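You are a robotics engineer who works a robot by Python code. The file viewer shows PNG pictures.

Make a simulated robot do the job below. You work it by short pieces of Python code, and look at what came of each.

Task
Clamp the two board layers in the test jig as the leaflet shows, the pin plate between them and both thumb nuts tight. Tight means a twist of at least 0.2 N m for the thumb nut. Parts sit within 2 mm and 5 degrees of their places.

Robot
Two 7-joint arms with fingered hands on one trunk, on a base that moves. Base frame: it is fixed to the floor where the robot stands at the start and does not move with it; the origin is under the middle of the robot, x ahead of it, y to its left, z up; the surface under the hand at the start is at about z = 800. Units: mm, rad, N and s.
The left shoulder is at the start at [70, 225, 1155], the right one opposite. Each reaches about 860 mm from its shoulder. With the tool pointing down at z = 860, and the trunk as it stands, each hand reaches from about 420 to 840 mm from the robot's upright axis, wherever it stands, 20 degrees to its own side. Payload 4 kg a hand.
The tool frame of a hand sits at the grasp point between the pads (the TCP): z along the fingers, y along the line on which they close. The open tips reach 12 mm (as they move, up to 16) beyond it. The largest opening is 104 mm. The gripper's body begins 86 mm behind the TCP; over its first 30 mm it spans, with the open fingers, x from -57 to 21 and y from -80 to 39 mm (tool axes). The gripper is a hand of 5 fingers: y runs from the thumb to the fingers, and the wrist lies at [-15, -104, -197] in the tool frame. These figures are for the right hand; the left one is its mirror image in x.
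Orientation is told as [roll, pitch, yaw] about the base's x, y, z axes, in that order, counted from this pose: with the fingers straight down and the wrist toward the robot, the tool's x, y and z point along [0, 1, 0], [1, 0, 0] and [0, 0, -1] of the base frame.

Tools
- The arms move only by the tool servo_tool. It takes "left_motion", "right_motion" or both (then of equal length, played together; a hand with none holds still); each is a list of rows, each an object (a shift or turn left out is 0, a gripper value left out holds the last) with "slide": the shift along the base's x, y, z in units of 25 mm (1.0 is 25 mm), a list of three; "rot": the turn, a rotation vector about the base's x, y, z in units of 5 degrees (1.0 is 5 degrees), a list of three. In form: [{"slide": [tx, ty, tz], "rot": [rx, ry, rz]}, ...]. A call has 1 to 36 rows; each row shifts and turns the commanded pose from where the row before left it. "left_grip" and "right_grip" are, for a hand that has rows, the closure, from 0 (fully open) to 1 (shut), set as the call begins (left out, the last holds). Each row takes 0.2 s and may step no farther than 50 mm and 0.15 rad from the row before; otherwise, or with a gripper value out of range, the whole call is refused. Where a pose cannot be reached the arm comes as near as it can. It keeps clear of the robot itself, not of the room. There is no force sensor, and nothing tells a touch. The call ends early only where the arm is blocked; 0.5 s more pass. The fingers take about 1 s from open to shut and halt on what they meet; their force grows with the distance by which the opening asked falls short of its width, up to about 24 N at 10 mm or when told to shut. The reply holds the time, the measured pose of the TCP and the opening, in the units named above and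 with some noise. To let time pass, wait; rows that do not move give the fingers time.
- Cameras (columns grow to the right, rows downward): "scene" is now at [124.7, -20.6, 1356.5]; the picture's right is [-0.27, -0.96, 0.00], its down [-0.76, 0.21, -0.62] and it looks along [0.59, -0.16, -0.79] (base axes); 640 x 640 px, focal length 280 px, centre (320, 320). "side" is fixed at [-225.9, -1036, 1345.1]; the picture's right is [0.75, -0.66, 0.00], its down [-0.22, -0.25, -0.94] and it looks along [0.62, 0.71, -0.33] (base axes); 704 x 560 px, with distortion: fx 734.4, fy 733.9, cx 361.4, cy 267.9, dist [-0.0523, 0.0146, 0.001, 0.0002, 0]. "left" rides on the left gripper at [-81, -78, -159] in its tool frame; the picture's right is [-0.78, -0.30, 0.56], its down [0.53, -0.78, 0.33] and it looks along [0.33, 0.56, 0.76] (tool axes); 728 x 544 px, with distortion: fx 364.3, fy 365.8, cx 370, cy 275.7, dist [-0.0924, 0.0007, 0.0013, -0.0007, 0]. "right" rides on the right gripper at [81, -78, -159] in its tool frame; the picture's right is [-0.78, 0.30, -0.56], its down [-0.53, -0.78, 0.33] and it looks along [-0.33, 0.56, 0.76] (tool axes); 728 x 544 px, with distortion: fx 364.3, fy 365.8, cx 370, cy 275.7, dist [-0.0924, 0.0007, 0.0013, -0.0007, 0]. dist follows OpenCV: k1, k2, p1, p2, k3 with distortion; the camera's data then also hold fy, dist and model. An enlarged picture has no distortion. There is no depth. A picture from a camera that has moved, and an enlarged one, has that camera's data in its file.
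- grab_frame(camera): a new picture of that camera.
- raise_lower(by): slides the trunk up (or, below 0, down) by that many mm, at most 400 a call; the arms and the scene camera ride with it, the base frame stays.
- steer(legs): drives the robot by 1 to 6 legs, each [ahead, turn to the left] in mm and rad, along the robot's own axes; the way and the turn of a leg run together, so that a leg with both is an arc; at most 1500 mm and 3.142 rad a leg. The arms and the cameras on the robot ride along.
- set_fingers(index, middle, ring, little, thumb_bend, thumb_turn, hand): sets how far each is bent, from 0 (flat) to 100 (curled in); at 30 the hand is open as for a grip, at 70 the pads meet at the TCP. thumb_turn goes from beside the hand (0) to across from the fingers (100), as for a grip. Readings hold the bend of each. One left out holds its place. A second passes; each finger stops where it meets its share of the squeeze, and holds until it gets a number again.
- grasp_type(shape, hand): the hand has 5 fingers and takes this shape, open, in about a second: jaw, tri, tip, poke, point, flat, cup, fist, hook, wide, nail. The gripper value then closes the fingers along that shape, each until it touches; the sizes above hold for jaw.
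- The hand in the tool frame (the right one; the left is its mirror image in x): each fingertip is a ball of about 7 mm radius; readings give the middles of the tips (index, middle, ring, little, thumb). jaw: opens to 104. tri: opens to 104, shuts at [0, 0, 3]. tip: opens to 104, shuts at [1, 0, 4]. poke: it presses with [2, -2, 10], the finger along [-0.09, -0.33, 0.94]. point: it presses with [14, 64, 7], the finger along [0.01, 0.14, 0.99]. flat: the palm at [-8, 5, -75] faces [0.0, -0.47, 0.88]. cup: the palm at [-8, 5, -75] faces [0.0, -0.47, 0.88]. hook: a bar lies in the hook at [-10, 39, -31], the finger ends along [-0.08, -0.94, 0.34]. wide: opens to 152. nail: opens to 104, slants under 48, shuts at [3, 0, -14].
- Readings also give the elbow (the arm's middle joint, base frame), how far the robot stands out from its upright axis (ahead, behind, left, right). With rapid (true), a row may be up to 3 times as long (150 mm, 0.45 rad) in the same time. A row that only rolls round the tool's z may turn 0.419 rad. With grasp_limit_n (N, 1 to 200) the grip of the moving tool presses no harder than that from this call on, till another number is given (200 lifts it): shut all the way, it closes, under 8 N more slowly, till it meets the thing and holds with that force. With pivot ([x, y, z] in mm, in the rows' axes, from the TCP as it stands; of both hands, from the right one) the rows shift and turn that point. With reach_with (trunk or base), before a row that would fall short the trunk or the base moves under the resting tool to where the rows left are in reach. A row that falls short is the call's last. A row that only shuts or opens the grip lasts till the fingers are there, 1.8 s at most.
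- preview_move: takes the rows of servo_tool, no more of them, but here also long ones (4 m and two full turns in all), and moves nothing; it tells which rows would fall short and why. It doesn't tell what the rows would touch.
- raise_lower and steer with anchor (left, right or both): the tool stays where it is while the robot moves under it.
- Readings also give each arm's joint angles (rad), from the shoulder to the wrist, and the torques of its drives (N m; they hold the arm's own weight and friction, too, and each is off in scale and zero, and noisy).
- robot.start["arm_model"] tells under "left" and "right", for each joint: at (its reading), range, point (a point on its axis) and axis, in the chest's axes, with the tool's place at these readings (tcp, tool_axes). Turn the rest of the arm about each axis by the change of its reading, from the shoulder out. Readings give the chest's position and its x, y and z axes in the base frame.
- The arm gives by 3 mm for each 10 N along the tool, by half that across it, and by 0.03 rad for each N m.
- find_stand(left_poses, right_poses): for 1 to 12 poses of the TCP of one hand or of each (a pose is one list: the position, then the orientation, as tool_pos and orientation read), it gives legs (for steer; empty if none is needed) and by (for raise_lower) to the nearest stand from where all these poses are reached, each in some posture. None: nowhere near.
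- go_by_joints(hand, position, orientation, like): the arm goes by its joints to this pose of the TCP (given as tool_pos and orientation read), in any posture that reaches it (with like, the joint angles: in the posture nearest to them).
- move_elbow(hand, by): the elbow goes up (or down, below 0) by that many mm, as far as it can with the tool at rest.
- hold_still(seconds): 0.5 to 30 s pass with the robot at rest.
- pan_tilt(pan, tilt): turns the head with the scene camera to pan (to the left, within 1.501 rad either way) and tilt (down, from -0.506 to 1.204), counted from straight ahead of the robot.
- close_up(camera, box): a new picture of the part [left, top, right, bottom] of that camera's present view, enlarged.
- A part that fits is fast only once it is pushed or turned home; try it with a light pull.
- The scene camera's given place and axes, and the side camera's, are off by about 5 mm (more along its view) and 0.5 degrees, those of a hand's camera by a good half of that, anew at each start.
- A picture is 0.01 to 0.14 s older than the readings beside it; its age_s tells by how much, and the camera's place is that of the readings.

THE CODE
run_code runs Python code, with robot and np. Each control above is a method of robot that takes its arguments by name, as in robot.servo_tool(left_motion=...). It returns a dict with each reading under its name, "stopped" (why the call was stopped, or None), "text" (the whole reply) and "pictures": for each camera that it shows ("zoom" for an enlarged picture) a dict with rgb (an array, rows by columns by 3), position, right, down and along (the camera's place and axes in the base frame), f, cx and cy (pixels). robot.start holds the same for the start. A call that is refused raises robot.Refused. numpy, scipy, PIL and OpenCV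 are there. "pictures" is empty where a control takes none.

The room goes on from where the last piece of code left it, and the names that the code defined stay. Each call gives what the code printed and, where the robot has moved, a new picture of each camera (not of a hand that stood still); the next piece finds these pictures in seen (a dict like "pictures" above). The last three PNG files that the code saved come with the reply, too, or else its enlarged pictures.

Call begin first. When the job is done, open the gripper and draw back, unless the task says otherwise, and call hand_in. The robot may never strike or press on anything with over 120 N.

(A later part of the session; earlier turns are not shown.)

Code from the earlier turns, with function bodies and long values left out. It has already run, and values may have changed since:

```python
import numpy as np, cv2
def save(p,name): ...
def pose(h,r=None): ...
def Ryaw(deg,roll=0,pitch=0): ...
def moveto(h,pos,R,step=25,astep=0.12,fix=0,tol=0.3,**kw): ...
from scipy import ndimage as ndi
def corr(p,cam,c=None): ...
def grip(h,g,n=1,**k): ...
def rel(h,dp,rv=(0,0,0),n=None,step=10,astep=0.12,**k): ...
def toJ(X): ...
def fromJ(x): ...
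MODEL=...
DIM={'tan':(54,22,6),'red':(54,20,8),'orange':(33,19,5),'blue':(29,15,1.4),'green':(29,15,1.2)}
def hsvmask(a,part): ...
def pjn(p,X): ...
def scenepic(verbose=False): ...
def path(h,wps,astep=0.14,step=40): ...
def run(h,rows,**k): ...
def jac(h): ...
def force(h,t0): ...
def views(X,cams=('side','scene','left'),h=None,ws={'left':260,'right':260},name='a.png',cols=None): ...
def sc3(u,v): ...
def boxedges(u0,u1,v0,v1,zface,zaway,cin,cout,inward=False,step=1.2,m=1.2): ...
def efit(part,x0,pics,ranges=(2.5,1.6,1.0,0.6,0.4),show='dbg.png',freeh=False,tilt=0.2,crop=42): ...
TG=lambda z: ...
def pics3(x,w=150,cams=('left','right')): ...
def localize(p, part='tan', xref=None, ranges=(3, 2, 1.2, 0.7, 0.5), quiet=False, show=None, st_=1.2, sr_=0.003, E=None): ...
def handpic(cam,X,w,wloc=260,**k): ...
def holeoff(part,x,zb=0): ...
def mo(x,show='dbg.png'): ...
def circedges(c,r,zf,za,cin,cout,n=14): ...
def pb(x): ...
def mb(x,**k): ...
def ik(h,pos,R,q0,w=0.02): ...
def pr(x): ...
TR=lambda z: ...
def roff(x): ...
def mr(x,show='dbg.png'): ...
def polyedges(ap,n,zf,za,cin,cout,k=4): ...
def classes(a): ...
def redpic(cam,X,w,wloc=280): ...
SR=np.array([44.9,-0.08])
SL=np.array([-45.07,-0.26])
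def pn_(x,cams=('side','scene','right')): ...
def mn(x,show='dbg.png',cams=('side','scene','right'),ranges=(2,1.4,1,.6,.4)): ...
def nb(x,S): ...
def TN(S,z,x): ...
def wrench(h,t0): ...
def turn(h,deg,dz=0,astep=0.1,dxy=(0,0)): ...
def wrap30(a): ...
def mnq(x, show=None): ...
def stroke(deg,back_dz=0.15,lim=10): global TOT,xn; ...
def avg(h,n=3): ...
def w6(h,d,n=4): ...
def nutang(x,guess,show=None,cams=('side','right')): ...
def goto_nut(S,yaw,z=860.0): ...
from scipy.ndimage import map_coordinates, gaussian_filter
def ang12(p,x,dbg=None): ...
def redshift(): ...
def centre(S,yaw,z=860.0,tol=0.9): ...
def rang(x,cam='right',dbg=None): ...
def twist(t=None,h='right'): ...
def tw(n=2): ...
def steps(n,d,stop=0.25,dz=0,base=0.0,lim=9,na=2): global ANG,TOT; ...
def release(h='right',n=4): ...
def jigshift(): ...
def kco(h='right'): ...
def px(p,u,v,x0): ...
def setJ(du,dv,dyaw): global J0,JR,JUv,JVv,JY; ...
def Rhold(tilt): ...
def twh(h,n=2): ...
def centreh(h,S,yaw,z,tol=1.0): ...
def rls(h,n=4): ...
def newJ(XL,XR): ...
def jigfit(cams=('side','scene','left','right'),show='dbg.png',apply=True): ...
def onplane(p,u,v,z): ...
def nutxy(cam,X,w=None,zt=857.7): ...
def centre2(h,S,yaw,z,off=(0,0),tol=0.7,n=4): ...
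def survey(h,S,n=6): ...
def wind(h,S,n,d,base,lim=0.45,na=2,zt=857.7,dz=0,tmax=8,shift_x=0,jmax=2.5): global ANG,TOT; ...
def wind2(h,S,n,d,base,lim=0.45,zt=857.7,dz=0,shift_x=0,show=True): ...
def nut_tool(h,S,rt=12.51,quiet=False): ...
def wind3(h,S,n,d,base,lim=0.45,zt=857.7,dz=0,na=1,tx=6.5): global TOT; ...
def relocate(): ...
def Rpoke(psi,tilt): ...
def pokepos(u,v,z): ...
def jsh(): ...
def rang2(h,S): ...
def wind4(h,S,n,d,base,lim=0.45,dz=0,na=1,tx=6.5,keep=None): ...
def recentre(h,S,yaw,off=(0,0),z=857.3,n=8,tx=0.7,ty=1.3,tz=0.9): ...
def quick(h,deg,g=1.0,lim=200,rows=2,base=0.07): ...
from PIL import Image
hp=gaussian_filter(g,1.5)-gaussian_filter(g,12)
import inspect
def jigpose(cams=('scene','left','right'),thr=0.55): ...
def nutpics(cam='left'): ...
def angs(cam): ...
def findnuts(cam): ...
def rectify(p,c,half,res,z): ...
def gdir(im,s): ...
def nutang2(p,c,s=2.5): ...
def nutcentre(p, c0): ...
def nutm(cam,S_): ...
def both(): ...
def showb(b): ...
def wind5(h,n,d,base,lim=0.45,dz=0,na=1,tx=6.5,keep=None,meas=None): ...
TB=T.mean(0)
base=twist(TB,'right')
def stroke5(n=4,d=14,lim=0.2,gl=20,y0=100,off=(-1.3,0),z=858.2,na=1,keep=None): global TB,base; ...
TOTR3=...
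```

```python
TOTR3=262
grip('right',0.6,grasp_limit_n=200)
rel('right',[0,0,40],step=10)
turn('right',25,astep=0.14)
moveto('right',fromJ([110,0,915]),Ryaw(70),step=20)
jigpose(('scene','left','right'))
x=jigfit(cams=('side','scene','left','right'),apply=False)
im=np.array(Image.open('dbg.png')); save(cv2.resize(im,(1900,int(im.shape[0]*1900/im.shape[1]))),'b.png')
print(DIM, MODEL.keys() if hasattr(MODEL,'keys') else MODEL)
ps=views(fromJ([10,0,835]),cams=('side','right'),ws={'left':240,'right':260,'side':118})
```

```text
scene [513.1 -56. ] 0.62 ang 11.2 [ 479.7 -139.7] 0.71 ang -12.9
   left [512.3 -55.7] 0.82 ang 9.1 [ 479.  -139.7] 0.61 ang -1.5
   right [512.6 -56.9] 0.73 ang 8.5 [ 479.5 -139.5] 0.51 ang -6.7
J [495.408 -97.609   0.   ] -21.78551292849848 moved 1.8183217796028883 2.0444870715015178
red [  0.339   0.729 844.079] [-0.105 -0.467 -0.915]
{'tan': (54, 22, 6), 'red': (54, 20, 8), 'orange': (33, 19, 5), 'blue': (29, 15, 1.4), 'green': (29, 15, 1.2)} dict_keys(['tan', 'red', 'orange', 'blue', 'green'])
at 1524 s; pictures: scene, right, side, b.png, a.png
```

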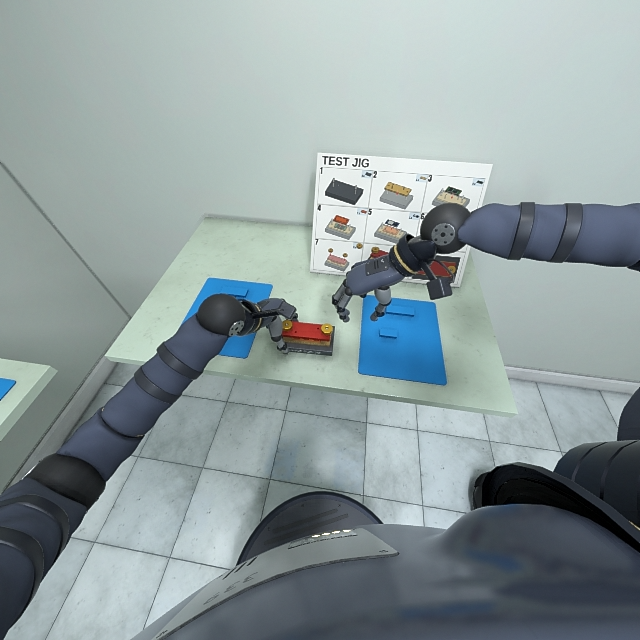

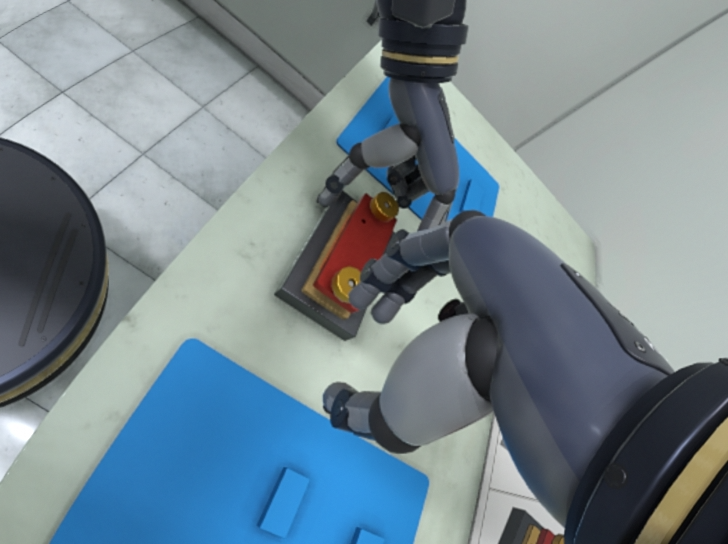

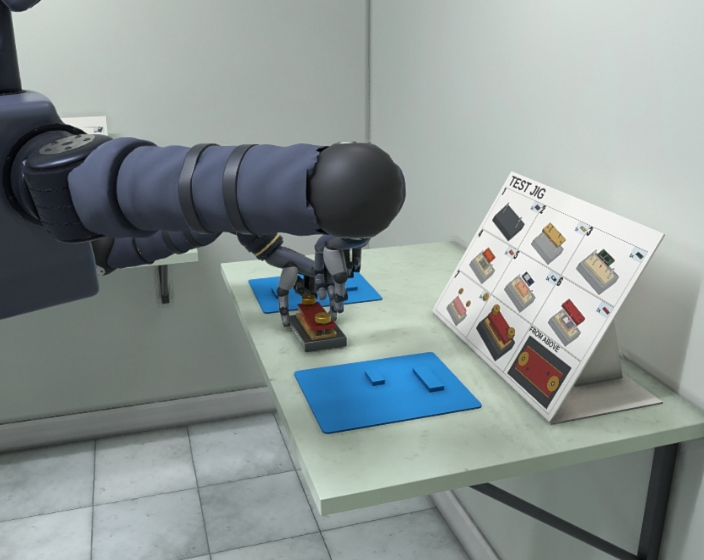

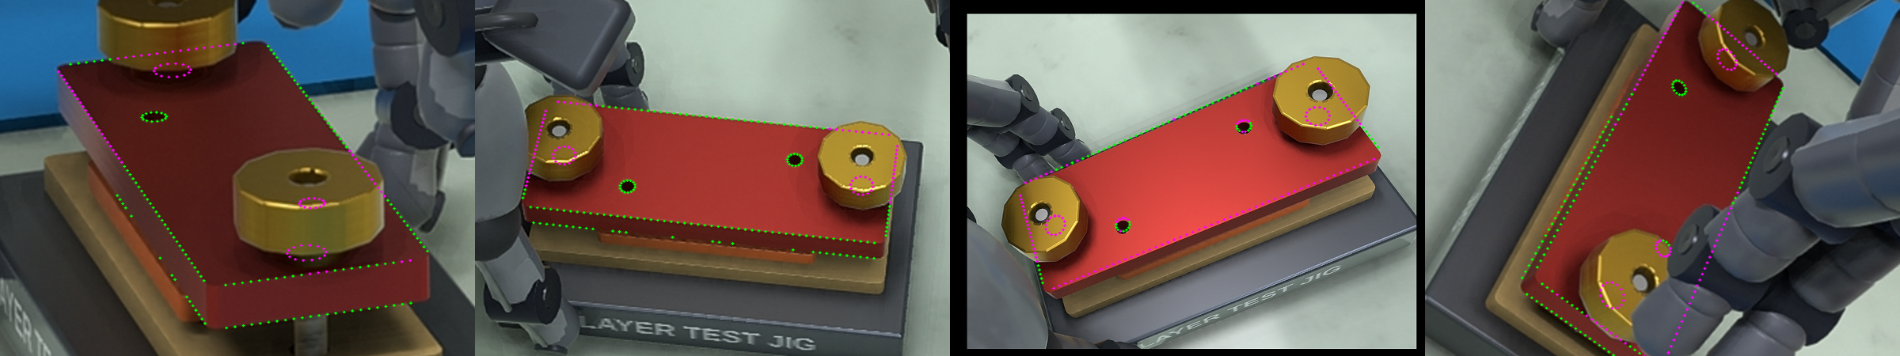

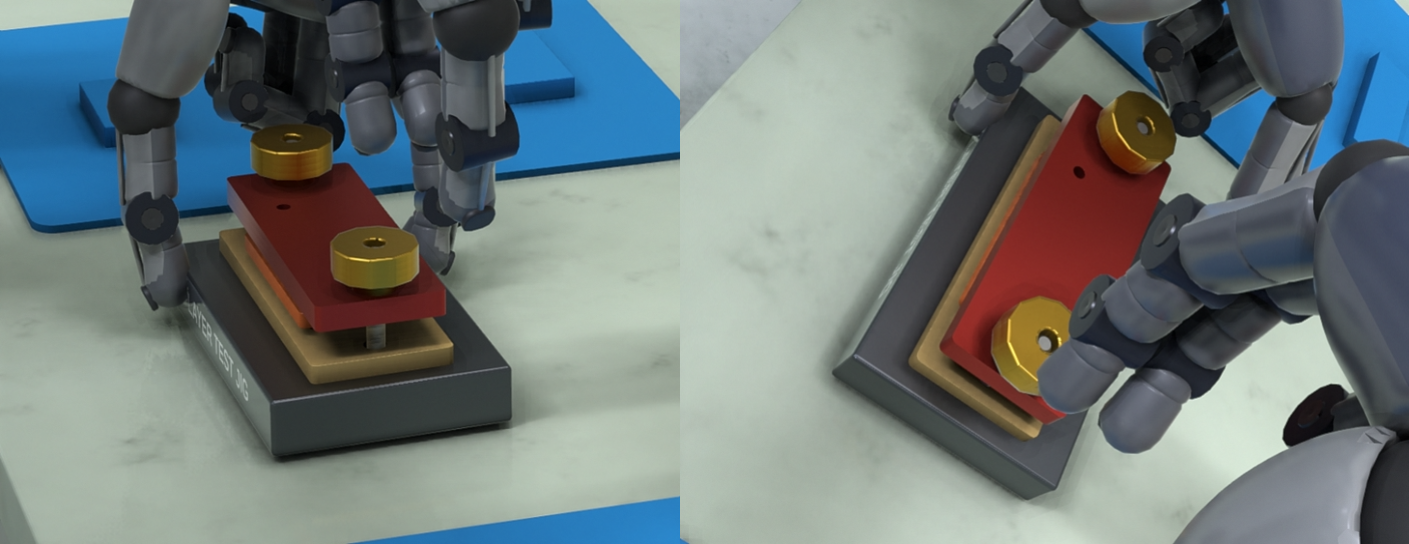

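```python
import glob,os,json
fs=sorted(glob.glob('pics/*zoom*.png'),key=lambda s:int(os.path.basename(s).split('_')[0]))
print(len(fs),fs[-3:])
print(Image.open(fs[-1]).info)
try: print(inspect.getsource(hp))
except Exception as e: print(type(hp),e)
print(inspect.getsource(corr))
```

```text
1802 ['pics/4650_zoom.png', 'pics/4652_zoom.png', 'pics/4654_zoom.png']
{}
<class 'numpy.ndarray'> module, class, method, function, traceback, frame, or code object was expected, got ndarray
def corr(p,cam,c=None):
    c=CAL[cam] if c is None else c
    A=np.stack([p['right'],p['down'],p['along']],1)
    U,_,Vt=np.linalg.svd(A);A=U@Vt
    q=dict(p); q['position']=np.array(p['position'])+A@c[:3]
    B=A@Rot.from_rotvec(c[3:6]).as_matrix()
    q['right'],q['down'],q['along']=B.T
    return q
at 1524 s; pictures: none, as the robot has not moved
```

```python
allf=sorted(glob.glob('pics/*.png'),key=lambda s:int(os.path.basename(s).split('_')[0]))
names=[os.path.basename(s) for s in allf]
sel=[]
for i,s in enumerate(allf):
    n=int(names[i].split('_')[0])
    if 'zoom' in s and i>0 and 'right' in names[i-1] and n>3300: sel.append((n,s))
print(len(sel),[n for n,s in sel])
raw=open(allf[-1],'rb').read(); print(len(raw), raw[-400:])
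```

```text
194 [3305, 3308, 3316, 3346, 3355, 3358, 3360, 3391, 3459, 3472, 3482, 3510, 3519, 3546, 3548, 3550, 3558, 3611, 3614, 3617, 3620, 3626, 3630, 3633, 3636, 3639, 3642, 3645, 3649, 3656, 3661, 3666, 3671, 3676, 3681, 3684, 3688, 3697, 3700, 3705, 3709, 3712, 3715, 3718, 3725, 3732, 3737, 3742, 3747, 3750, 3759, 3762, 3786, 3788, 3805, 3829, 3850, 3859, 3865, 3871, 3886, 3889, 3892, 3895, 3901, 3904, 3910, 3920, 3925, 3928, 3931, 3934, 3939, 3946, 3950, 3959, 3964, 3966, 3969, 3971, 3974, 3976, 3979, 3984, 3987, 3990, 3993, 3995, 4002, 4006, 4008, 4014, 4016, 4018, 4020, 4022, 4025, 4027, 4029, 4031, 4038, 4044, 4049, 4059, 4061, 4063, 4067, 4084, 4092, 4098, 4100, 4111, 4113, 4121, 4127, 4140, 4157, 4236, 4238, 4248, 4250, 4258, 4270, 4273, 4276, 4279, 4283, 4289, 4299, 4305, 4311, 4317, 4323, 4329, 4335, 4342, 4347, 4350, 4353, 4356, 4359, 4362, 4370, 4376, 4382, 4388, 4394, 4401, 4404, 4407, 4410, 4413, 4421, 4427, 4433, 4439, 4445, 4453, 4456, 4459, 4462, 4465, 4468, 4471, 4474, 4477, 4485, 4491, 4497, 4506, 4511, 4514, 4517, 4520, 4528, 4535, 4542, 4549, 4556, 4563, 4570, 4573, 4576, 4579, 4587, 4594, 4601, 4608, 4615, 4622, 4640, 4642, 4650, 4654]
478626 b'\x92Q\xb9\xc8\x01\xb4\xe7!ZO4f@\xc3\xe7\x8eC\x1e\xcd\x92\xadK\xe0$\xeb\xe2\xb5\xcbE\xdd\xac\x0et6b\xde\x08\xfeF\xf5Oi\xf1f\x05G\x1f\x0e\x7f\x05~\x00n\x84K\xc3L\xa0V)\xc2.\xe3\x87\x16y\x8d\xc1\x8a6\x08\x1e+\xb6\xddX\xfa\xe1\xce\xfb&\x1en^\xbb{\'\xfaMS\xe3\x97\xe9ly\xfd\r\xf8\xd8wg\x00\xed=\x03\x81\xaa\xcc\x15\x10\xcbB1\xc0\x8aDF\xf0\xe6\xdd\x9b\xbc\xb5\xee\x1d\xb5\xebyt*E\xde?y\x1af\xc58E\x89\xff\xfc\xfd\x8f\xac\x0f\xd6W\xe6\x1a}j\x05\xfd\xa2z\xbc\x90\xd4\xd7\xc7\xd3?0;:\x89\x9efR\x8f\xcf\xa2>*B\xa3j\xefZ>\x03\xbe\x08\xe8%\x1b2nC\x0e\xb2\x01|\x8e+wy/\xc6iE-\xda\xb9\x85\xd1\xd8\x89:\x0by\x82]Ud\xe0^\xbd\xc5\x94f\xb3\x9c\xcb~\xcc{\rgpk\xce\x12\xc6\xf9\xdc\xbe\x03"\xeb\xfc\x8fZ\xa6\xfe}{\xe6\x9d[f`\xf2F\x0f!\x9f\xa4k\xf87\x9f|\x92l\xc4\xf3g/~\xf8O\x8e\xd5\xf89\xbb\xa6{fPO\xca%\xd7\xdb\x9c\x18\x06xn\x04\xdbU\xe8IX\xb8`\x93Z`\xb0+\xd3i@\xd2by\x8e\xcfm\xaaxK\xd8\xc7i@\xb9\x90=\x96\xc53\xa9\x15\xb7bd\x15-\x1d5\xf0H\xfd\x84z\x8d\xcc\x189d\xc6\xfb\x06\xf4T(\xeaQ\xca\x95r_\x8d\x85\xe4\xce\x18\x87\xa9\x0b\x88>\n_\x1dE\xabA)zJ\xe4\xff?\':B\x0f\xf0je\xcf\x00\x00\x00\x00IEND\xaeB`\x82'
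at 1524 s; pictures: none, as the robot has not moved
```

```python
D=dict(sel)
def borecrop(im):
    hsv=cv2.cvtColor(im,cv2.COLOR_RGB2HSV); y=((hsv[...,0]>14)&(hsv[...,0]<34)&(hsv[...,1]>120)&(hsv[...,2]>45)).astype('uint8')
    y=cv2.morphologyEx(y,cv2.MORPH_OPEN,np.ones((5,5)))
    n,lab,stt,cen=cv2.connectedComponentsWithStats(y); k=1+np.argmax(stt[1:,4]); m=ndi.binary_fill_holes(lab==k); hole=m&(lab!=k)
    n,lab,stt,cen=cv2.connectedComponentsWithStats(hole.astype('uint8'))
    if n<2: return None
    k=1+np.argmax(stt[1:,4]); cx,cy=cen[k]
    c=cv2.getRectSubPix(im,(110,110),(cx+8,cy)); c=cv2.resize(c,(220,220),interpolation=cv2.INTER_CUBIC)
    return (255*(c/255.)**0.6).astype('uint8')
pick=[3684,3705,3718,3742,3750,3759,3762,3871,3886,3889,3895,3901,3910,3920,3934,3939,3950,3959,3966,3974,3984,3995,4008,4016,4038,4049,4063,4067,4289,4342,4401,4453,4506,4563,4615,4622]
tiles=[]
for n in pick:
    im=np.array(Image.open(D[n]).convert('RGB'))
    try: c=borecrop(im)
    except Exception as e: c=None
    if c is None: c=np.zeros((220,220,3),'uint8')
    cv2.putText(c,str(n),(4,20),cv2.FONT_HERSHEY_SIMPLEX,0.7,(0,0,255),2); tiles.append(c)
while len(tiles)%8: tiles.append(np.zeros((220,220,3),'uint8'))
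save(np.vstack([np.hstack(tiles[i:i+8]) for i in range(0,len(tiles),8)]),'a.png')
```

```text
at 1524 s; pictures: a.png
```

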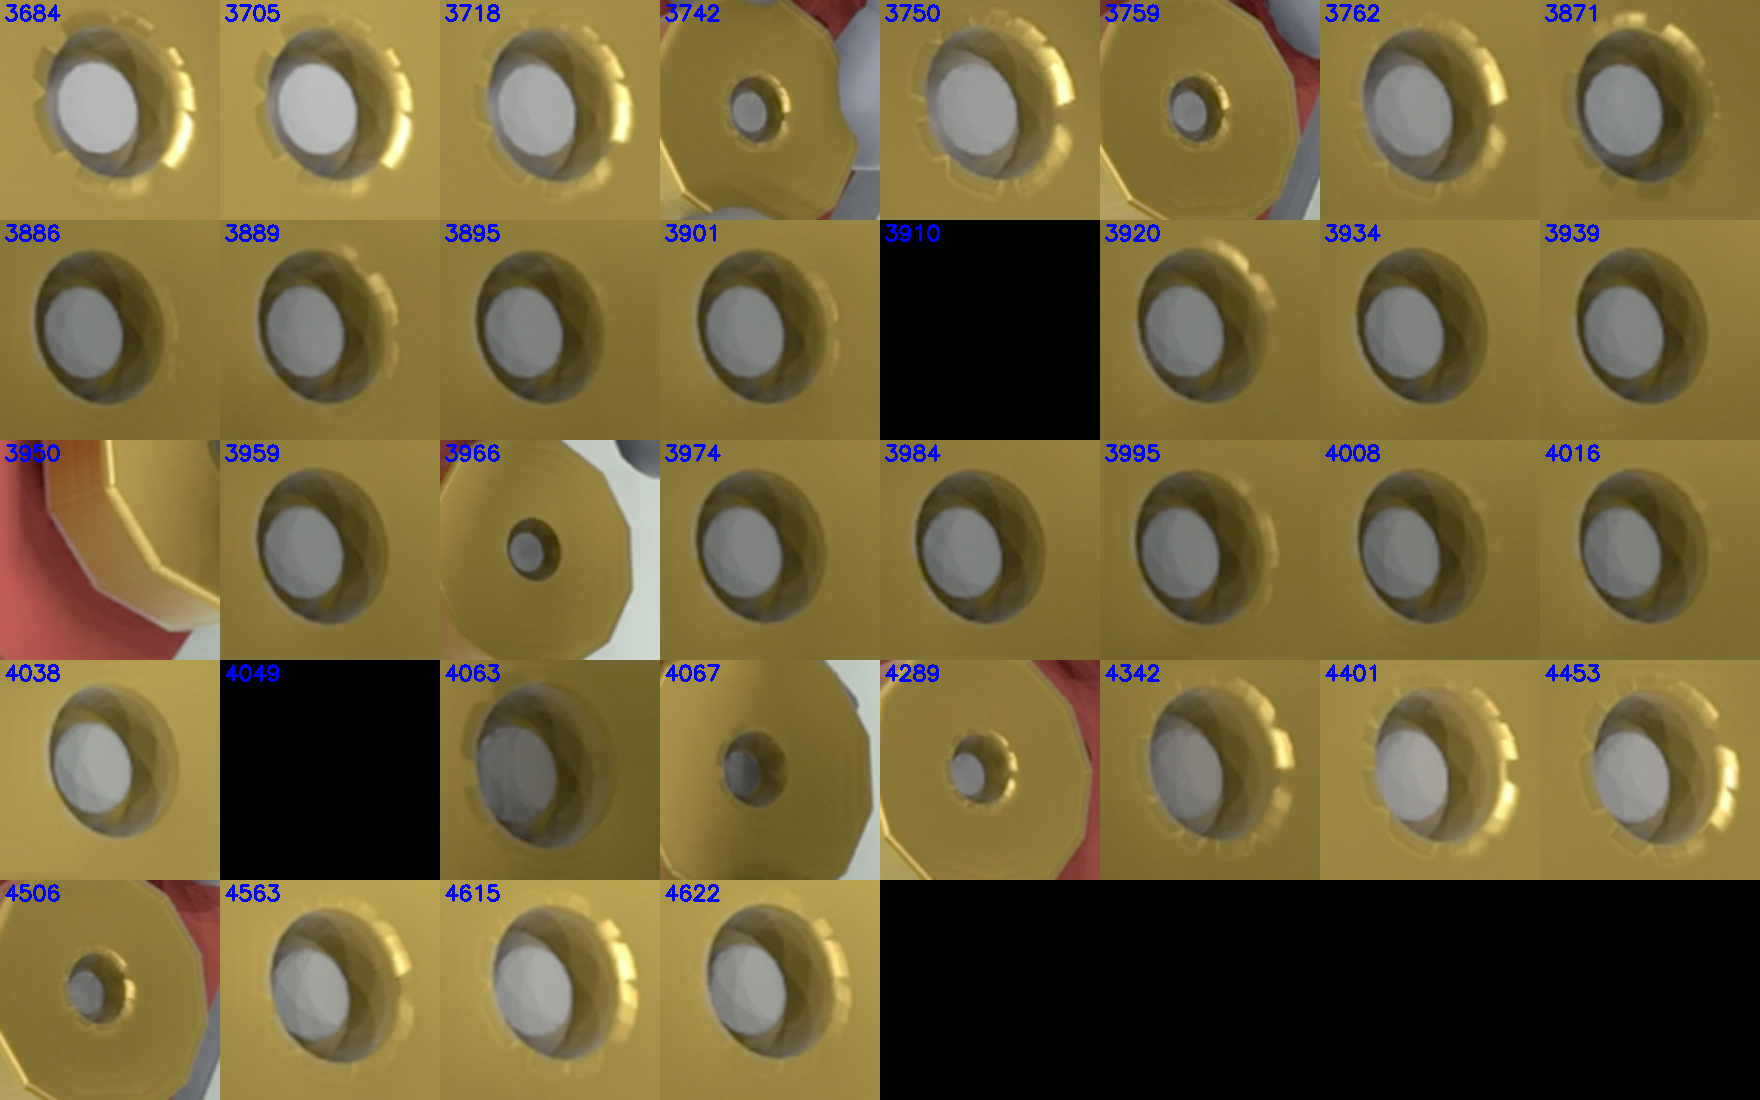

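```python
from scipy.optimize import minimize
def depth(cam,S_,dbg=None):
    c,a,q,a0,s,p=nutm(cam,S_)
    res=0.03; im,U,V,ok=rectify(p,c,6,res,857.7); im=gaussian_filter(im,(1.2,1.2,0))
    C=toJ(p['position']); d=C[:2]-c; k=np.linalg.norm(d)/(C[2]-857.7); d/=np.linalg.norm(d); th0=np.arctan2(d[1],d[0])
    gx=np.gradient(im,axis=1); gy=np.gradient(im,axis=0)
    def samp(A,x,y): return np.stack([map_coordinates(A[...,j],[(y+6)/res,(x+6)/res],order=1) for j in range(3)],-1)
    def circ(q,th,w=None):
        x=q[0]+q[2]*np.cos(th); y=q[1]+q[2]*np.sin(th); g=samp(gx,x,y)*np.cos(th)[:,None]+samp(gy,x,y)*np.sin(th)[:,None]
        return np.sqrt(np.linalg.norm(g,axis=1)).mean() if w is None else np.sqrt(np.maximum(g@w,0)).mean()
    th=np.linspace(0,2*np.pi,90,endpoint=False)
    cand=[(circ([x,y,r],th),x,y,r) for x in np.arange(-.6,.61,.1) for y in np.arange(-.6,.61,.1) for r in np.arange(3.0,3.6,.1)]
    q0=np.array(max(cand)[1:]); B=minimize(lambda q:-circ(q,th),q0,method='Nelder-Mead',options=dict(initial_simplex=q0+np.vstack([np.zeros(3),np.eye(3)*.05]))).x
    th2=th0+np.pi+np.linspace(-1.75,1.75,60); w=-np.array([.2,.2,1.])
    cand=[(circ([B[0]+t*d[0]-e*d[1],B[1]+t*d[1]+e*d[0],2.0],th2,w),B[0]+t*d[0]-e*d[1],B[1]+t*d[1]+e*d[0]) for t in np.arange(0,3,.05) for e in np.arange(-.3,.31,.1)]
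    q0=np.r_[max(cand)[1:]]; Dk=minimize(lambda q:-circ([q[0],q[1],RD],th2,w),q0,method='Nelder-Mead',options=dict(initial_simplex=q0+np.vstack([np.zeros(2),np.eye(2)*.05]))).x
    q1=np.r_[Dk,RD]; rf=minimize(lambda q:-circ(q,th2,w),q1,method='Nelder-Mead',options=dict(initial_simplex=q1+np.vstack([np.zeros(3),np.eye(3)*.05]))).x[2]
    sh=(Dk-B[:2])@d; out=(255*(im.clip(0,255)/255)**.7).astype('uint8').copy()
    for (x,y,r) in (B,(Dk[0],Dk[1],RD)):
        for t in th[::3]: cv2.circle(out,(int(round((x+r*np.cos(t)+6)/res)),int(round((y+r*np.sin(t)+6)/res))),1,(255,0,255),-1)
    return sh/k,k,B[2],rf,a,out
RD=2.0
def depths(cams):
    ims=[]
    for cam in cams:
        for nm,S_ in (('L',SL),('R',SR)):
            dd,k,rb,rf,a,o=depth(cam,S_); ims.append(o); print(cam,nm,'depth %.2f (tan %.2f) bore r %.2f disc r %.2f angle %.1f'%(dd,k,rb,rf,a))
    save(np.hstack(ims),'a.png')
moveto('right',fromJ([115,25,935]),Ryaw(55),step=20)
depths(('left','right'))
```

```text
left L depth 1.37 (tan 0.62) bore r 3.35 disc r 1.96 angle 8.5
left R depth 2.09 (tan 0.71) bore r 3.38 disc r 1.96 angle -7.5
right L depth 1.81 (tan 0.95) bore r 3.65 disc r 1.99 angle 8.5
right R depth 2.01 (tan 0.60) bore r 3.36 disc r 1.98 angle -7.5
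at 1525 s; pictures: scene, right, side, a.png
```

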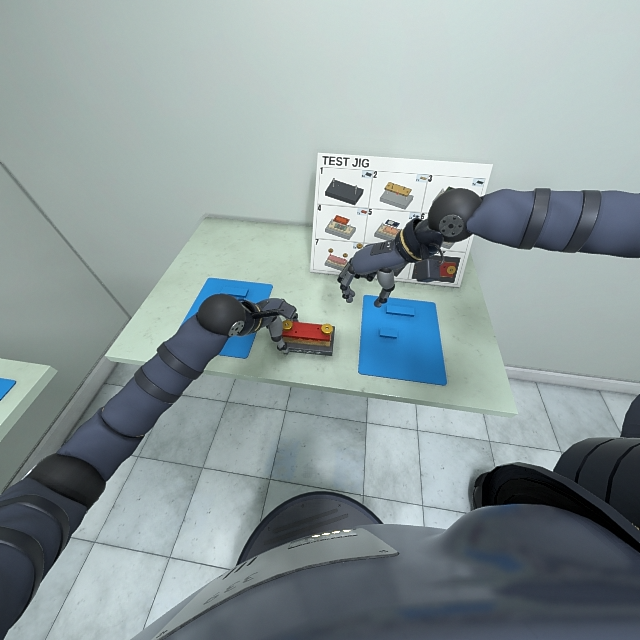

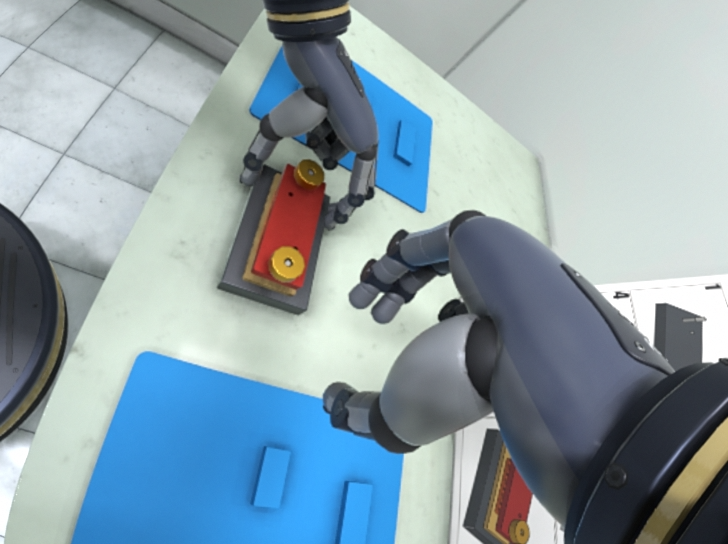

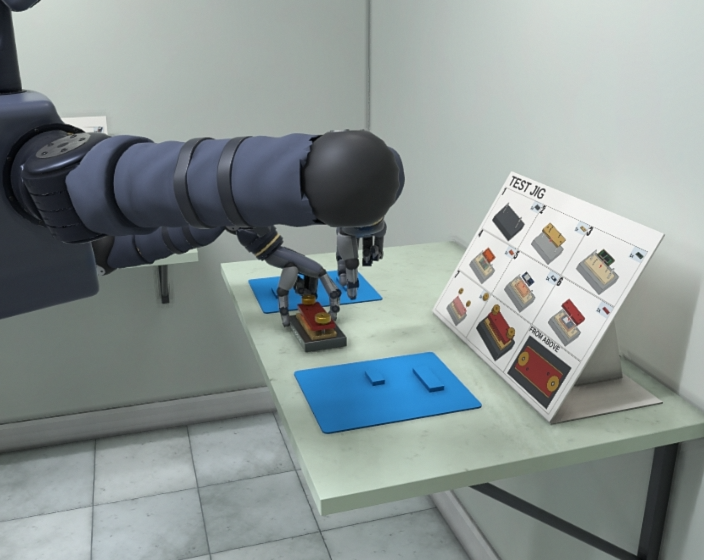

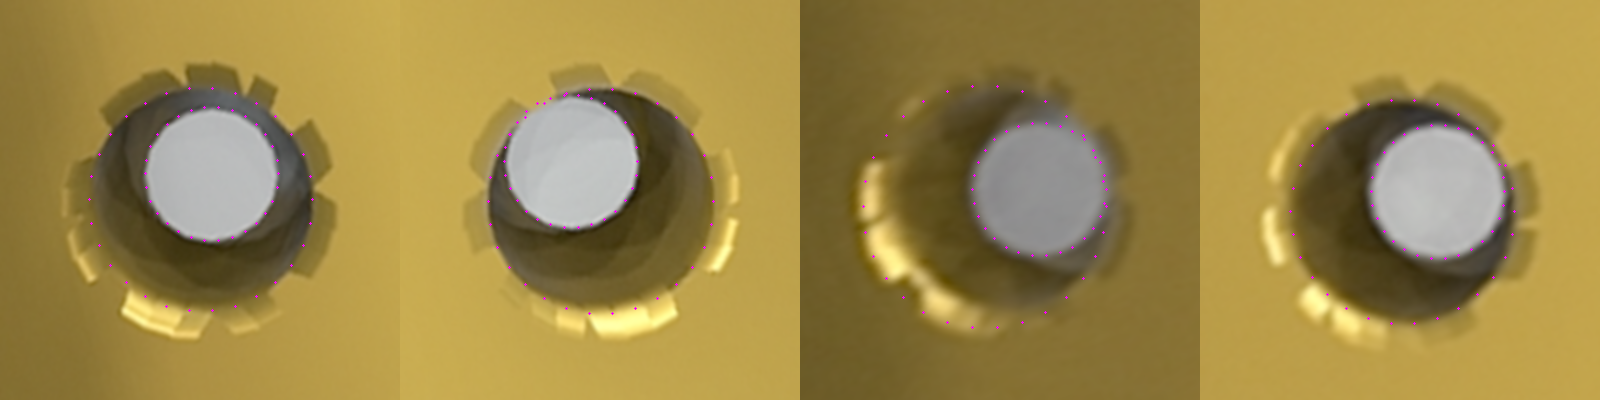

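```python
tiles=[]
for n in [3904,3910,3920,3946,3950,3959,4038,4044,4049,4061,4063,4084]:
    im=np.array(Image.open(D[n]).convert('RGB')); c=cv2.resize((255*(im/255.)**0.7).astype('uint8'),(470,351),interpolation=cv2.INTER_AREA)
    cv2.putText(c,str(n),(4,20),cv2.FONT_HERSHEY_SIMPLEX,0.7,(0,0,255),2); tiles.append(c)
save(np.vstack([np.hstack(tiles[i:i+4]) for i in range(0,len(tiles),4)]),'a.png')
```

```text
at 1525 s; pictures: a.png
```

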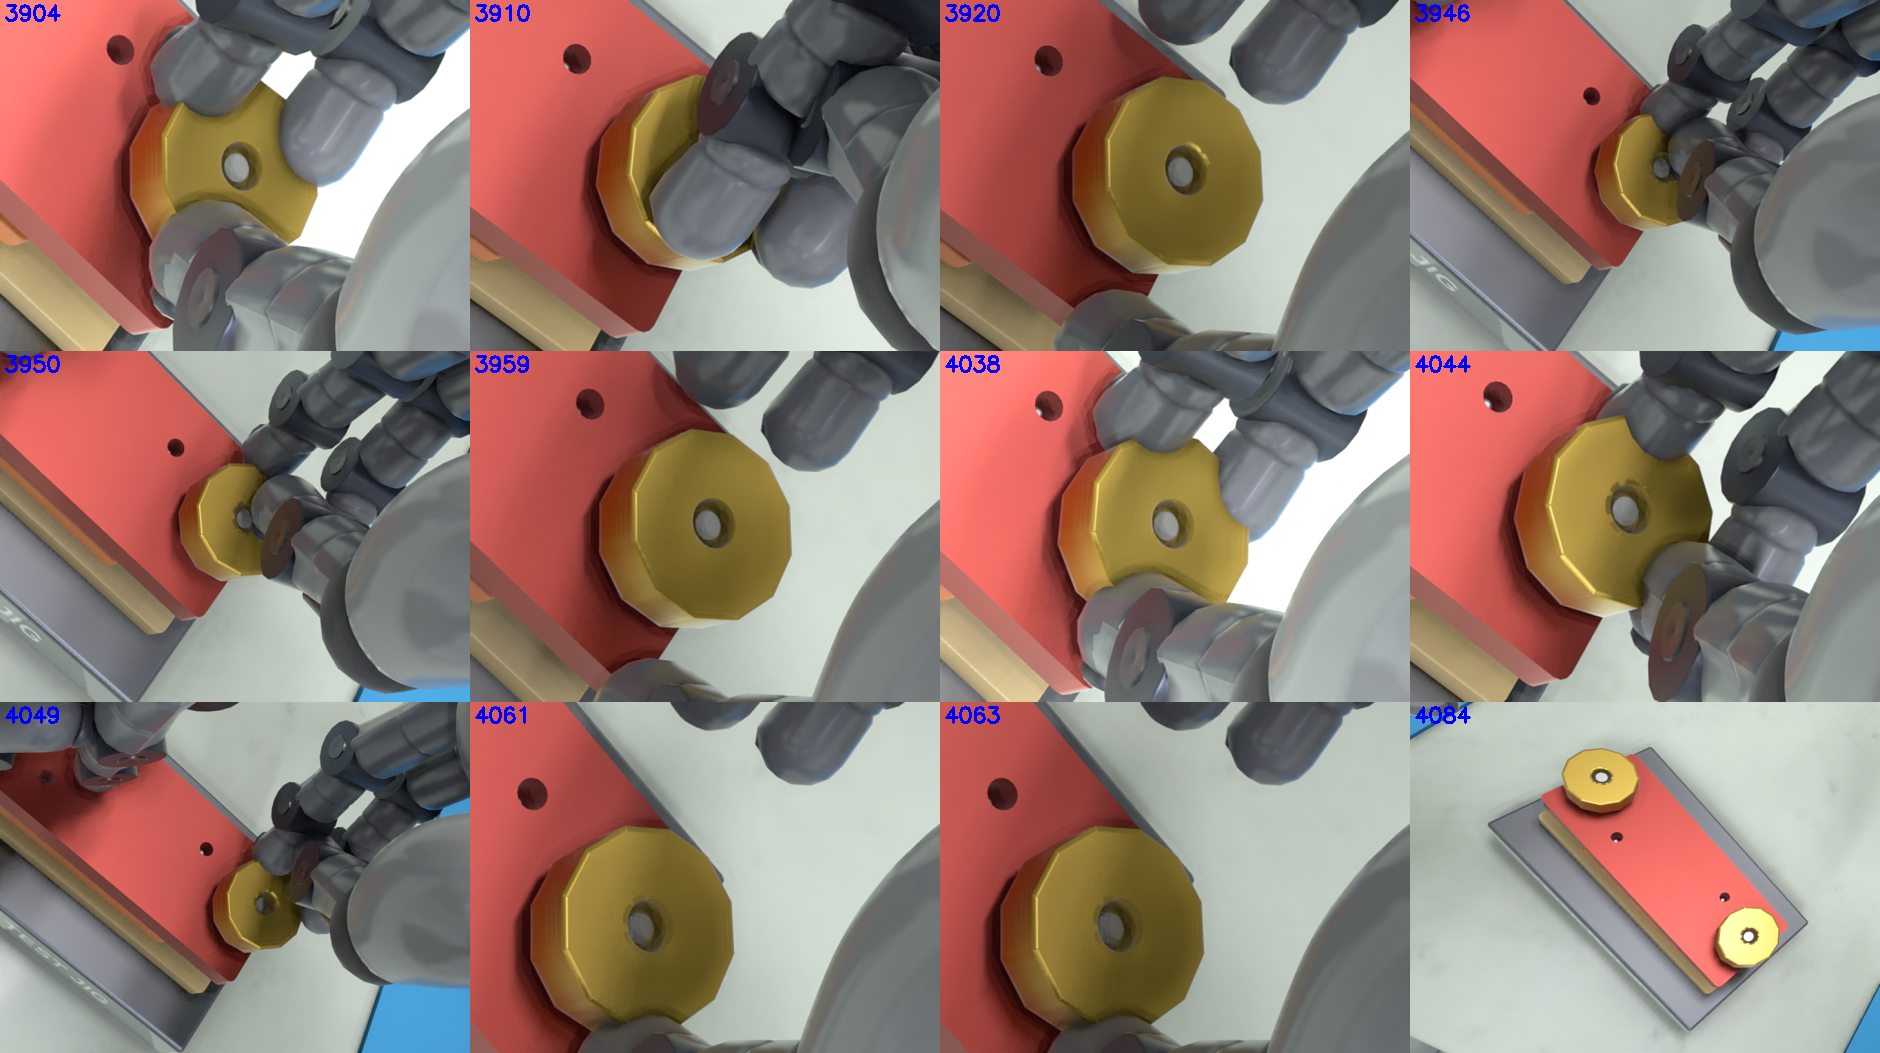

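```python
tgt=fromJ([SR[0],SR[1]+.6,900])
moveto('right',fromJ([80,10,910]),Ryaw(100),step=20)
moveto('right',tgt,Ryaw(100),step=20,fix=1)
p,R=pose('right'); X,t=nut_tool('right',SR)
rel('right',np.r_[R[:2,:2]@(t[:2]-[-1.3,0]),872-p[2]],step=12)
def stroke5(n=4,d=14,lim=0.2,gl=20,y0=100,off=(-1.3,0),z=858.2,na=1,keep=None,nr=2):
    global TB,base
    grip('right',0.62,grasp_limit_n=200)
    recentre('right',SR,y0,off=off,z=z)
    grip('right',0.68)
    T,O,P=avg('right',3); TB=T.mean(0); base=twist(TB,'right'); print('  base %.3f'%base)
    grip('right',1.0,grasp_limit_n=gl)
    out=wind5('right',n,d,base,lim=lim,na=na,keep=keep)
    rls('right',nr)
    dd,k,rb,rf,a,o=depth('right',SR); print('  R depth %.2f angle %.1f (bore %.2f) mean twist %.3f'%(dd,a,rb,np.mean(out[1:]) if len(out)>1 else np.nan))
    return out
for k in range(2):
    out=stroke5(n=4,d=14,lim=0.34,keep=-1.3,na=1)
    if len(out)<4 or np.mean(out[-2:])>0.2: break
```

```text
nut in tool [-2.7  0.1 43.2] by size [-1.6 -1.  40.4] sc 0.58 r 12.68 yaw 99.9
   centred after 5 nut in tool [-1.1  0.2  1.2] z 858.9
  base 0.127
  start L 8.4(0.75) R -7.4(0.69) R-L 14.3 jigrot 1.4 cL [-45.6   0.2] cR [43.9  2.4] nut@[-0.8 -0.6] twist -0.036 w 18.8 [[8.1, 16.7, 4.4], [-9.5, 15.3, 3.8], [-0.5, -18.9, 3.5]]
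  yaw   86.0 z 859.3 tw [ 0.08 -0.05] F [-2.2  3.2] w 16.3 tips [[9.8, 15.5, 4.0], [-10.1, 14.1, 2.6], [-1.7, -16.3, 2.2]]
       L 8.4(0.76) R -7.6(0.67) R-L 14.0 jigrot 1.9 cL [-45.7   0.2] cR [43.5  3.2] nut@[-2.   0.2]
  yaw   72.4 z 859.0 tw [0.1  0.05] F [-1.3  3.7] w 14.9 tips [[9.6, 15.1, 3.8], [-8.9, 13.4, 4.1], [-0.5, -17.1, 3.8]]
       L 8.3(0.76) R 7.2(0.69) R-L -1.1 jigrot 0.7 cL [-45.8   0.3] cR [43.7  1.4] nut@[1.1 0.7]
  yaw   58.0 z 859.4 tw [0.07 0.06] F [-0.3  5.9] w 14.9 tips [[9.6, 15.1, 3.8], [-8.9, 13.4, 4.1], [1.1, -16.9, 2.6]]
       L 7.7(0.76) R -7.9(0.63) R-L 14.4 jigrot -0.6 cL [-45.8   0.3] cR [44.9 -0.6] nut@[ 1.3 -0.6]
  yaw   43.8 z 859.6 tw [ 0.08 -0.02] F [1.2 6.5] w 14.9 tips [[9.6, 15.1, 3.8], [-8.9, 13.4, 4.1], [1.1, -16.9, 2.6]]
       L 7.5(0.76) R 8.9(0.58) R-L 1.3 jigrot -0.6 cL [-45.8   0.4] cR [45.4 -0.6] nut@[ 0.8 -0.7]
  twist held 0.171 open 0.052 diff 0.119
  R depth 1.97 angle 9.8 (bore 3.38) mean twist 0.056
   centred after 2 nut in tool [-2.  -1.3  0.3] z 858.0
  base 0.107
  start L 7.6(0.75) R 9.8(0.71) R-L 2.2 jigrot 1.1 cL [-44.7   0.2] cR [43.6  1.9] nut@[-3.1 -0.3] twist -0.034 w 16.7 [[9.2, 13.6, 4.5], [-9.3, 14.8, 3.2], [0.9, -17.2, 3.3]]
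  yaw   86.2 z 858.3 tw [0.08 0.03] F [-2.9  2.5] w 15.5 tips [[9.2, 13.6, 4.5], [-9.3, 14.8, 3.2], [-1.3, -16.9, 2.3]]
       L 7.6(0.75) R 5.3(0.66) R-L -2.3 jigrot 1.0 cL [-44.7   0.2] cR [43.9  1.8] nut@[-2.5 -0.9]
  yaw   72.1 z 858.4 tw [0.12 0.11] F [-6.7  4.9] w 15.4 tips [[9.2, 13.6, 4.5], [-10.4, 13.6, 3.5], [-0.1, -18.2, 3.1]]
       L 7.6(0.75) R -11.4(0.69) R-L 11.0 jigrot 0.6 cL [-44.7   0.2] cR [43.6  1.1] nut@[-1.7 -0.4]
  yaw   58.1 z 858.1 tw [0.06 0.08] F [-5.4  7. ] w 15.5 tips [[9.2, 13.6, 4.5], [-9.1, 14.6, 2.6], [-0.1, -18.2, 3.1]]
       L 7.6(0.75) R 6.0(0.68) R-L -1.6 jigrot 0.9 cL [-44.7   0.2] cR [44.8  1.7] nut@[-2.8 -1.1]
  yaw   44.2 z 858.1 tw [0.03 0.06] F [-5.5 10.4] w 15.4 tips [[9.2, 13.6, 4.5], [-9.1, 14.6, 2.6], [-0.1, -18.2, 3.1]]
       L 7.6(0.75) R -7.0(0.62) R-L -14.7 jigrot 0.5 cL [-44.7   0.2] cR [44.9  1. ] nut@[-2.3 -1.1]
  twist held 0.125 open 0.099 diff 0.026
  R depth 1.84 angle -6.1 (bore 3.36) mean twist 0.076
at 1562 s; pictures: scene, right, side, 4770_zoom.png, 4772_zoom.png, 4779_zoom.png
```

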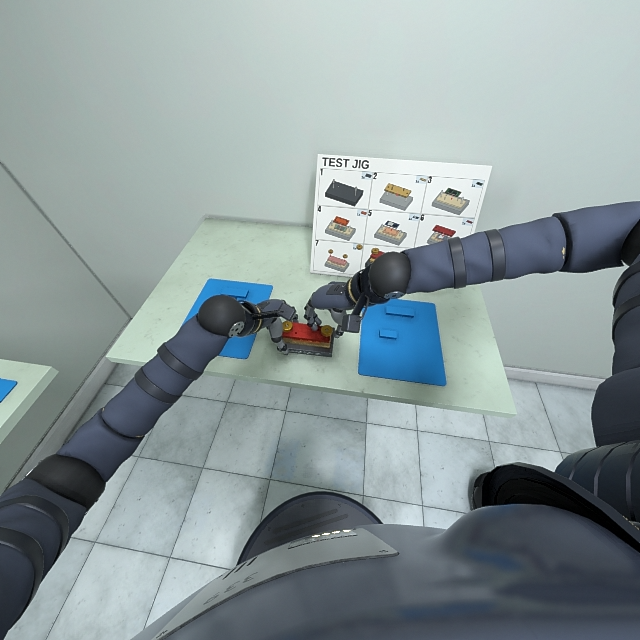

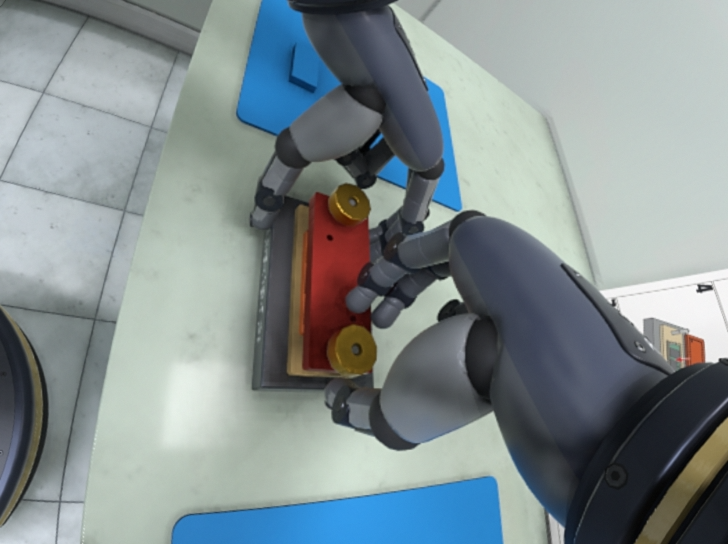

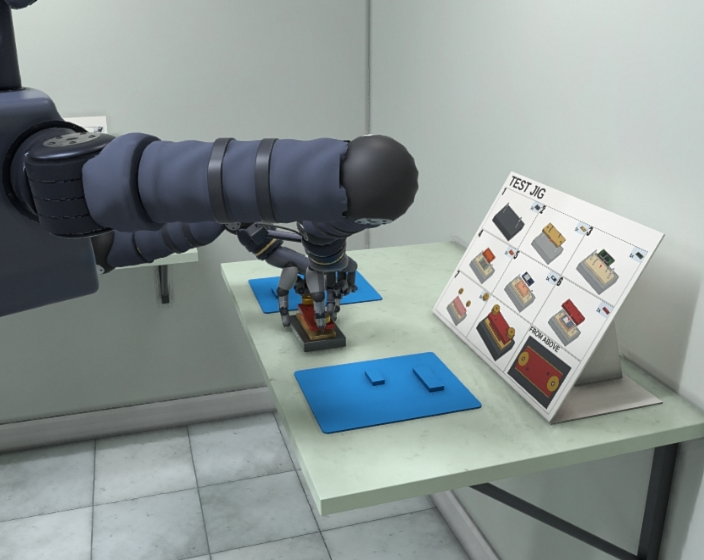

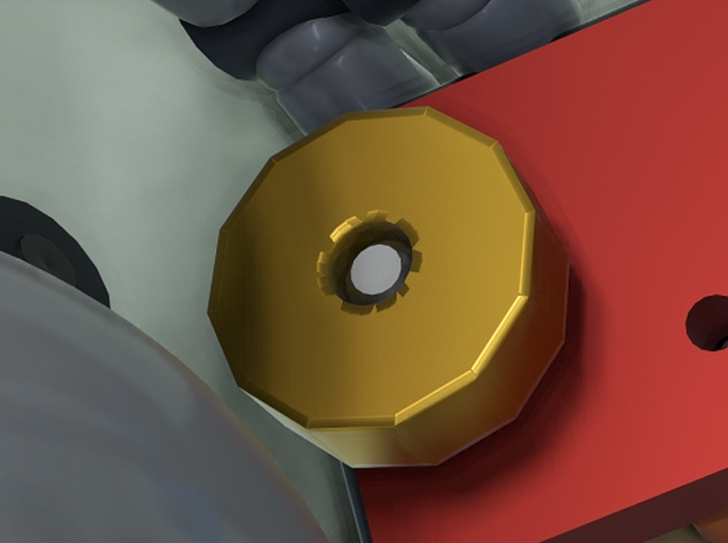

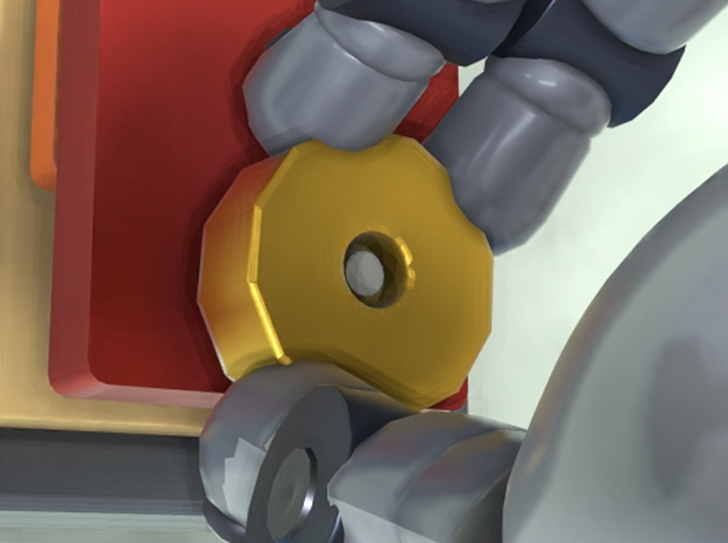

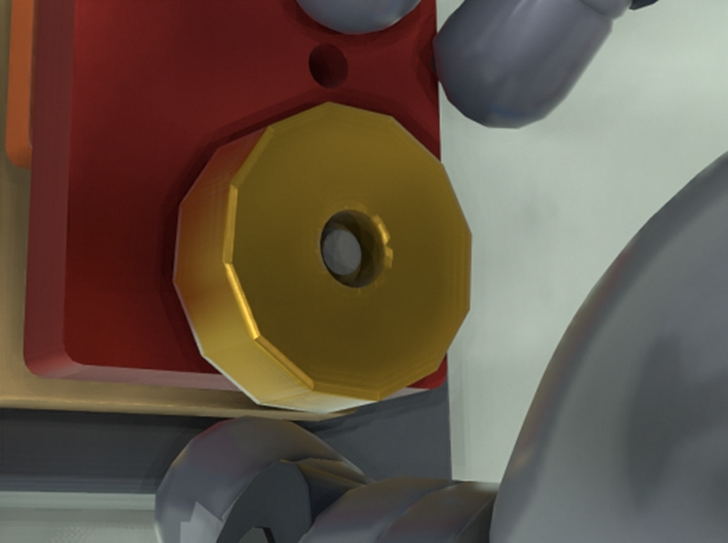

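```python
for k in range(3):
    out=stroke5(n=4,d=14,lim=0.34,keep=-1.3,na=1)
    if len(out)<4 or np.mean(out[-2:])>0.17: break
save(np.zeros((8,8,3),'uint8'),'a.png')
```

```text
centred after 2 nut in tool [-1.9 -0.6  0.5] z 858.2
  base 0.127
  start L 7.7(0.75) R -5.8(0.70) R-L -13.5 jigrot 0.6 cL [-44.7   0.2] cR [44.   1.2] nut@[-2.1 -0.4] twist -0.086 w 19.3 [[9.3, 14.8, 3.5], [-9.9, 15.7, 4.1], [0.6, -18.0, 1.9]]
  yaw   86.0 z 856.5 tw [0.16 0.11] F [-3.6  0.9] w 16.1 tips [[10.2, 14.1, 3.6], [-9.7, 13.8, 2.6], [-1.1, -16.2, 2.3]]
       L 7.7(0.76) R -7.4(0.67) R-L 14.9 jigrot 0.4 cL [-44.7   0.1] cR [45.2  0.9] nut@[-0.4  0.7]
  yaw   72.2 z 856.5 tw [-0.01  0.02] F [-1.3  1.9] w 16.2 tips [[8.7, 14.0, 3.8], [-9.7, 13.8, 2.6], [-0.6, -17.1, 2.5]]
       L 7.7(0.75) R 7.6(0.63) R-L -0.1 jigrot 0.1 cL [-44.7   0.2] cR [44.7  0.4] nut@[-0.4  1.2]
  yaw   57.8 z 857.5 tw [0.09 0.01] F [-1.3  3.3] w 16.2 tips [[7.8, 13.9, 4.4], [-9.7, 13.8, 2.6], [2.0, -16.9, 2.2]]
       L 7.7(0.75) R -5.7(0.62) R-L -13.4 jigrot -0.1 cL [-44.7   0.2] cR [45.2  0. ] nut@[ 0.5 -0.6]
  yaw   44.2 z 857.5 tw [0.07 0.04] F [-1.5  4.9] w 15.8 tips [[9.7, 12.5, 3.7], [-9.1, 14.7, 4.3], [-0.9, -15.9, 1.4]]
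       L 7.7(0.76) R -13.2(0.63) R-L 9.1 jigrot 0.2 cL [-44.7   0.1] cR [45.1  0.4] nut@[-0.4 -0.2]
  twist held 0.178 open 0.098 diff 0.079
  R depth 1.75 angle -14.6 (bore 3.36) mean twist 0.037
   centred after 5 nut in tool [-1.8 -0.9  1.2] z 858.9
  base 0.102
  start L 7.7(0.75) R 14.8(0.64) R-L 7.2 jigrot -0.0 cL [-44.7   0.1] cR [44.7  0.1] nut@[-2.1 -1.4] twist 0.020 w 17.0 [[8.8, 12.8, 5.2], [-6.9, 15.7, 3.8], [0.5, -19.1, 2.6]]
  yaw   85.9 z 858.9 tw [0.14 0.04] F [-3.2  2. ] w 13.5 tips [[9.3, 10.8, 3.9], [-10.5, 13.7, 3.5], [-3.5, -16.9, 3.3]]
       L 8.1(0.75) R 13.7(0.58) R-L 5.6 jigrot 0.7 cL [-43.9   0.4] cR [43.7  1.5] nut@[-3.6 -0.9]
  yaw   72.1 z 858.8 tw [0.24 0.15] F [-6.5  3. ] w 13.4 tips [[9.2, 10.9, 4.1], [-10.5, 13.7, 3.5], [-1.7, -16.7, 3.1]]
       L 8.1(0.75) R -0.8(0.63) R-L -8.9 jigrot 0.0 cL [-44.    0.4] cR [43.4  0.4] nut@[-2.3 -0.1]
  yaw   58.2 z 858.9 tw [0.17 0.02] F [-7.   4.7] w 13.2 tips [[10.1, 12.0, 3.3], [-10.5, 13.7, 3.5], [-1.3, -17.4, 2.3]]
       L 8.1(0.76) R -13.9(0.65) R-L 8.1 jigrot 0.4 cL [-43.9   0.5] cR [45.4  1.1] nut@[-3.1 -1.8]
  yaw   44.2 z 859.4 tw [0.19 0.18] F [-6.5  6.9] w 13.0 tips [[9.4, 12.3, 3.6], [-8.1, 14.4, 4.1], [-1.1, -18.5, 2.5]]
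       L 8.1(0.76) R 1.3(0.63) R-L -6.7 jigrot 0.2 cL [-43.9   0.4] cR [44.   0.7] nut@[-0.5 -0.3]
  twist held 0.247 open 0.096 diff 0.150
  R depth 1.66 angle 3.4 (bore 3.37) mean twist 0.157
   centred after 4 nut in tool [-0.8  0.9  0.4] z 858.1
  base 0.125
  start L 8.1(0.76) R 3.5(0.67) R-L -4.5 jigrot 0.1 cL [-43.9   0.4] cR [44.7  0.6] nut@[-0.6  0.5] twist -0.003 w 20.1 [[9.4, 14.5, 4.5], [-9.3, 15.6, 4.8], [-0.1, -18.0, 3.3]]
  yaw   86.1 z 857.3 tw [0.02 0.06] F [-2.7  3.6] w 18.0 tips [[10.1, 14.1, 3.0], [-8.8, 14.8, 3.1], [-2.1, -15.8, 1.9]]
       L 8.1(0.75) R 1.8(0.74) R-L -6.3 jigrot 1.1 cL [-43.9   0.4] cR [43.6  2.1] nut@[-2.9  0.3]
  yaw   72.0 z 858.0 tw [0.12 0.13] F [-4.5  3.4] w 16.3 tips [[8.7, 14.5, 3.8], [-8.8, 14.8, 3.1], [-1.4, -16.5, 1.7]]
       L 7.9(0.76) R -13.2(0.75) R-L 8.8 jigrot 0.7 cL [-44.2   0.6] cR [44.7  1.6] nut@[-2.7 -0.1]
  yaw   58.1 z 858.0 tw [0.24 0.16] F [-7.3  5.3] w 16.8 tips [[8.7, 14.5, 3.8], [-9.0, 14.6, 2.8], [0.3, -16.3, 1.7]]
       L 7.9(0.76) R 1.7(0.70) R-L -6.2 jigrot -0.3 cL [-44.1   0.6] cR [44.8  0.1] nut@[-0.8 -0.2]
  yaw   44.3 z 856.9 tw [0.22 0.12] F [-5.5  8.3] w 16.9 tips [[9.9, 15.2, 3.2], [-9.4, 13.9, 2.8], [0.3, -16.3, 1.7]]
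       L 8.0(0.76) R -10.0(0.65) R-L 12.0 jigrot 0.2 cL [-44.1   0.6] cR [44.1  1. ] nut@[-0.6  0. ]
  twist held 0.258 open 0.116 diff 0.143
  R depth 1.61 angle -8.4 (bore 3.33) mean twist 0.167
at 1613 s; pictures: scene, side, a.png
```

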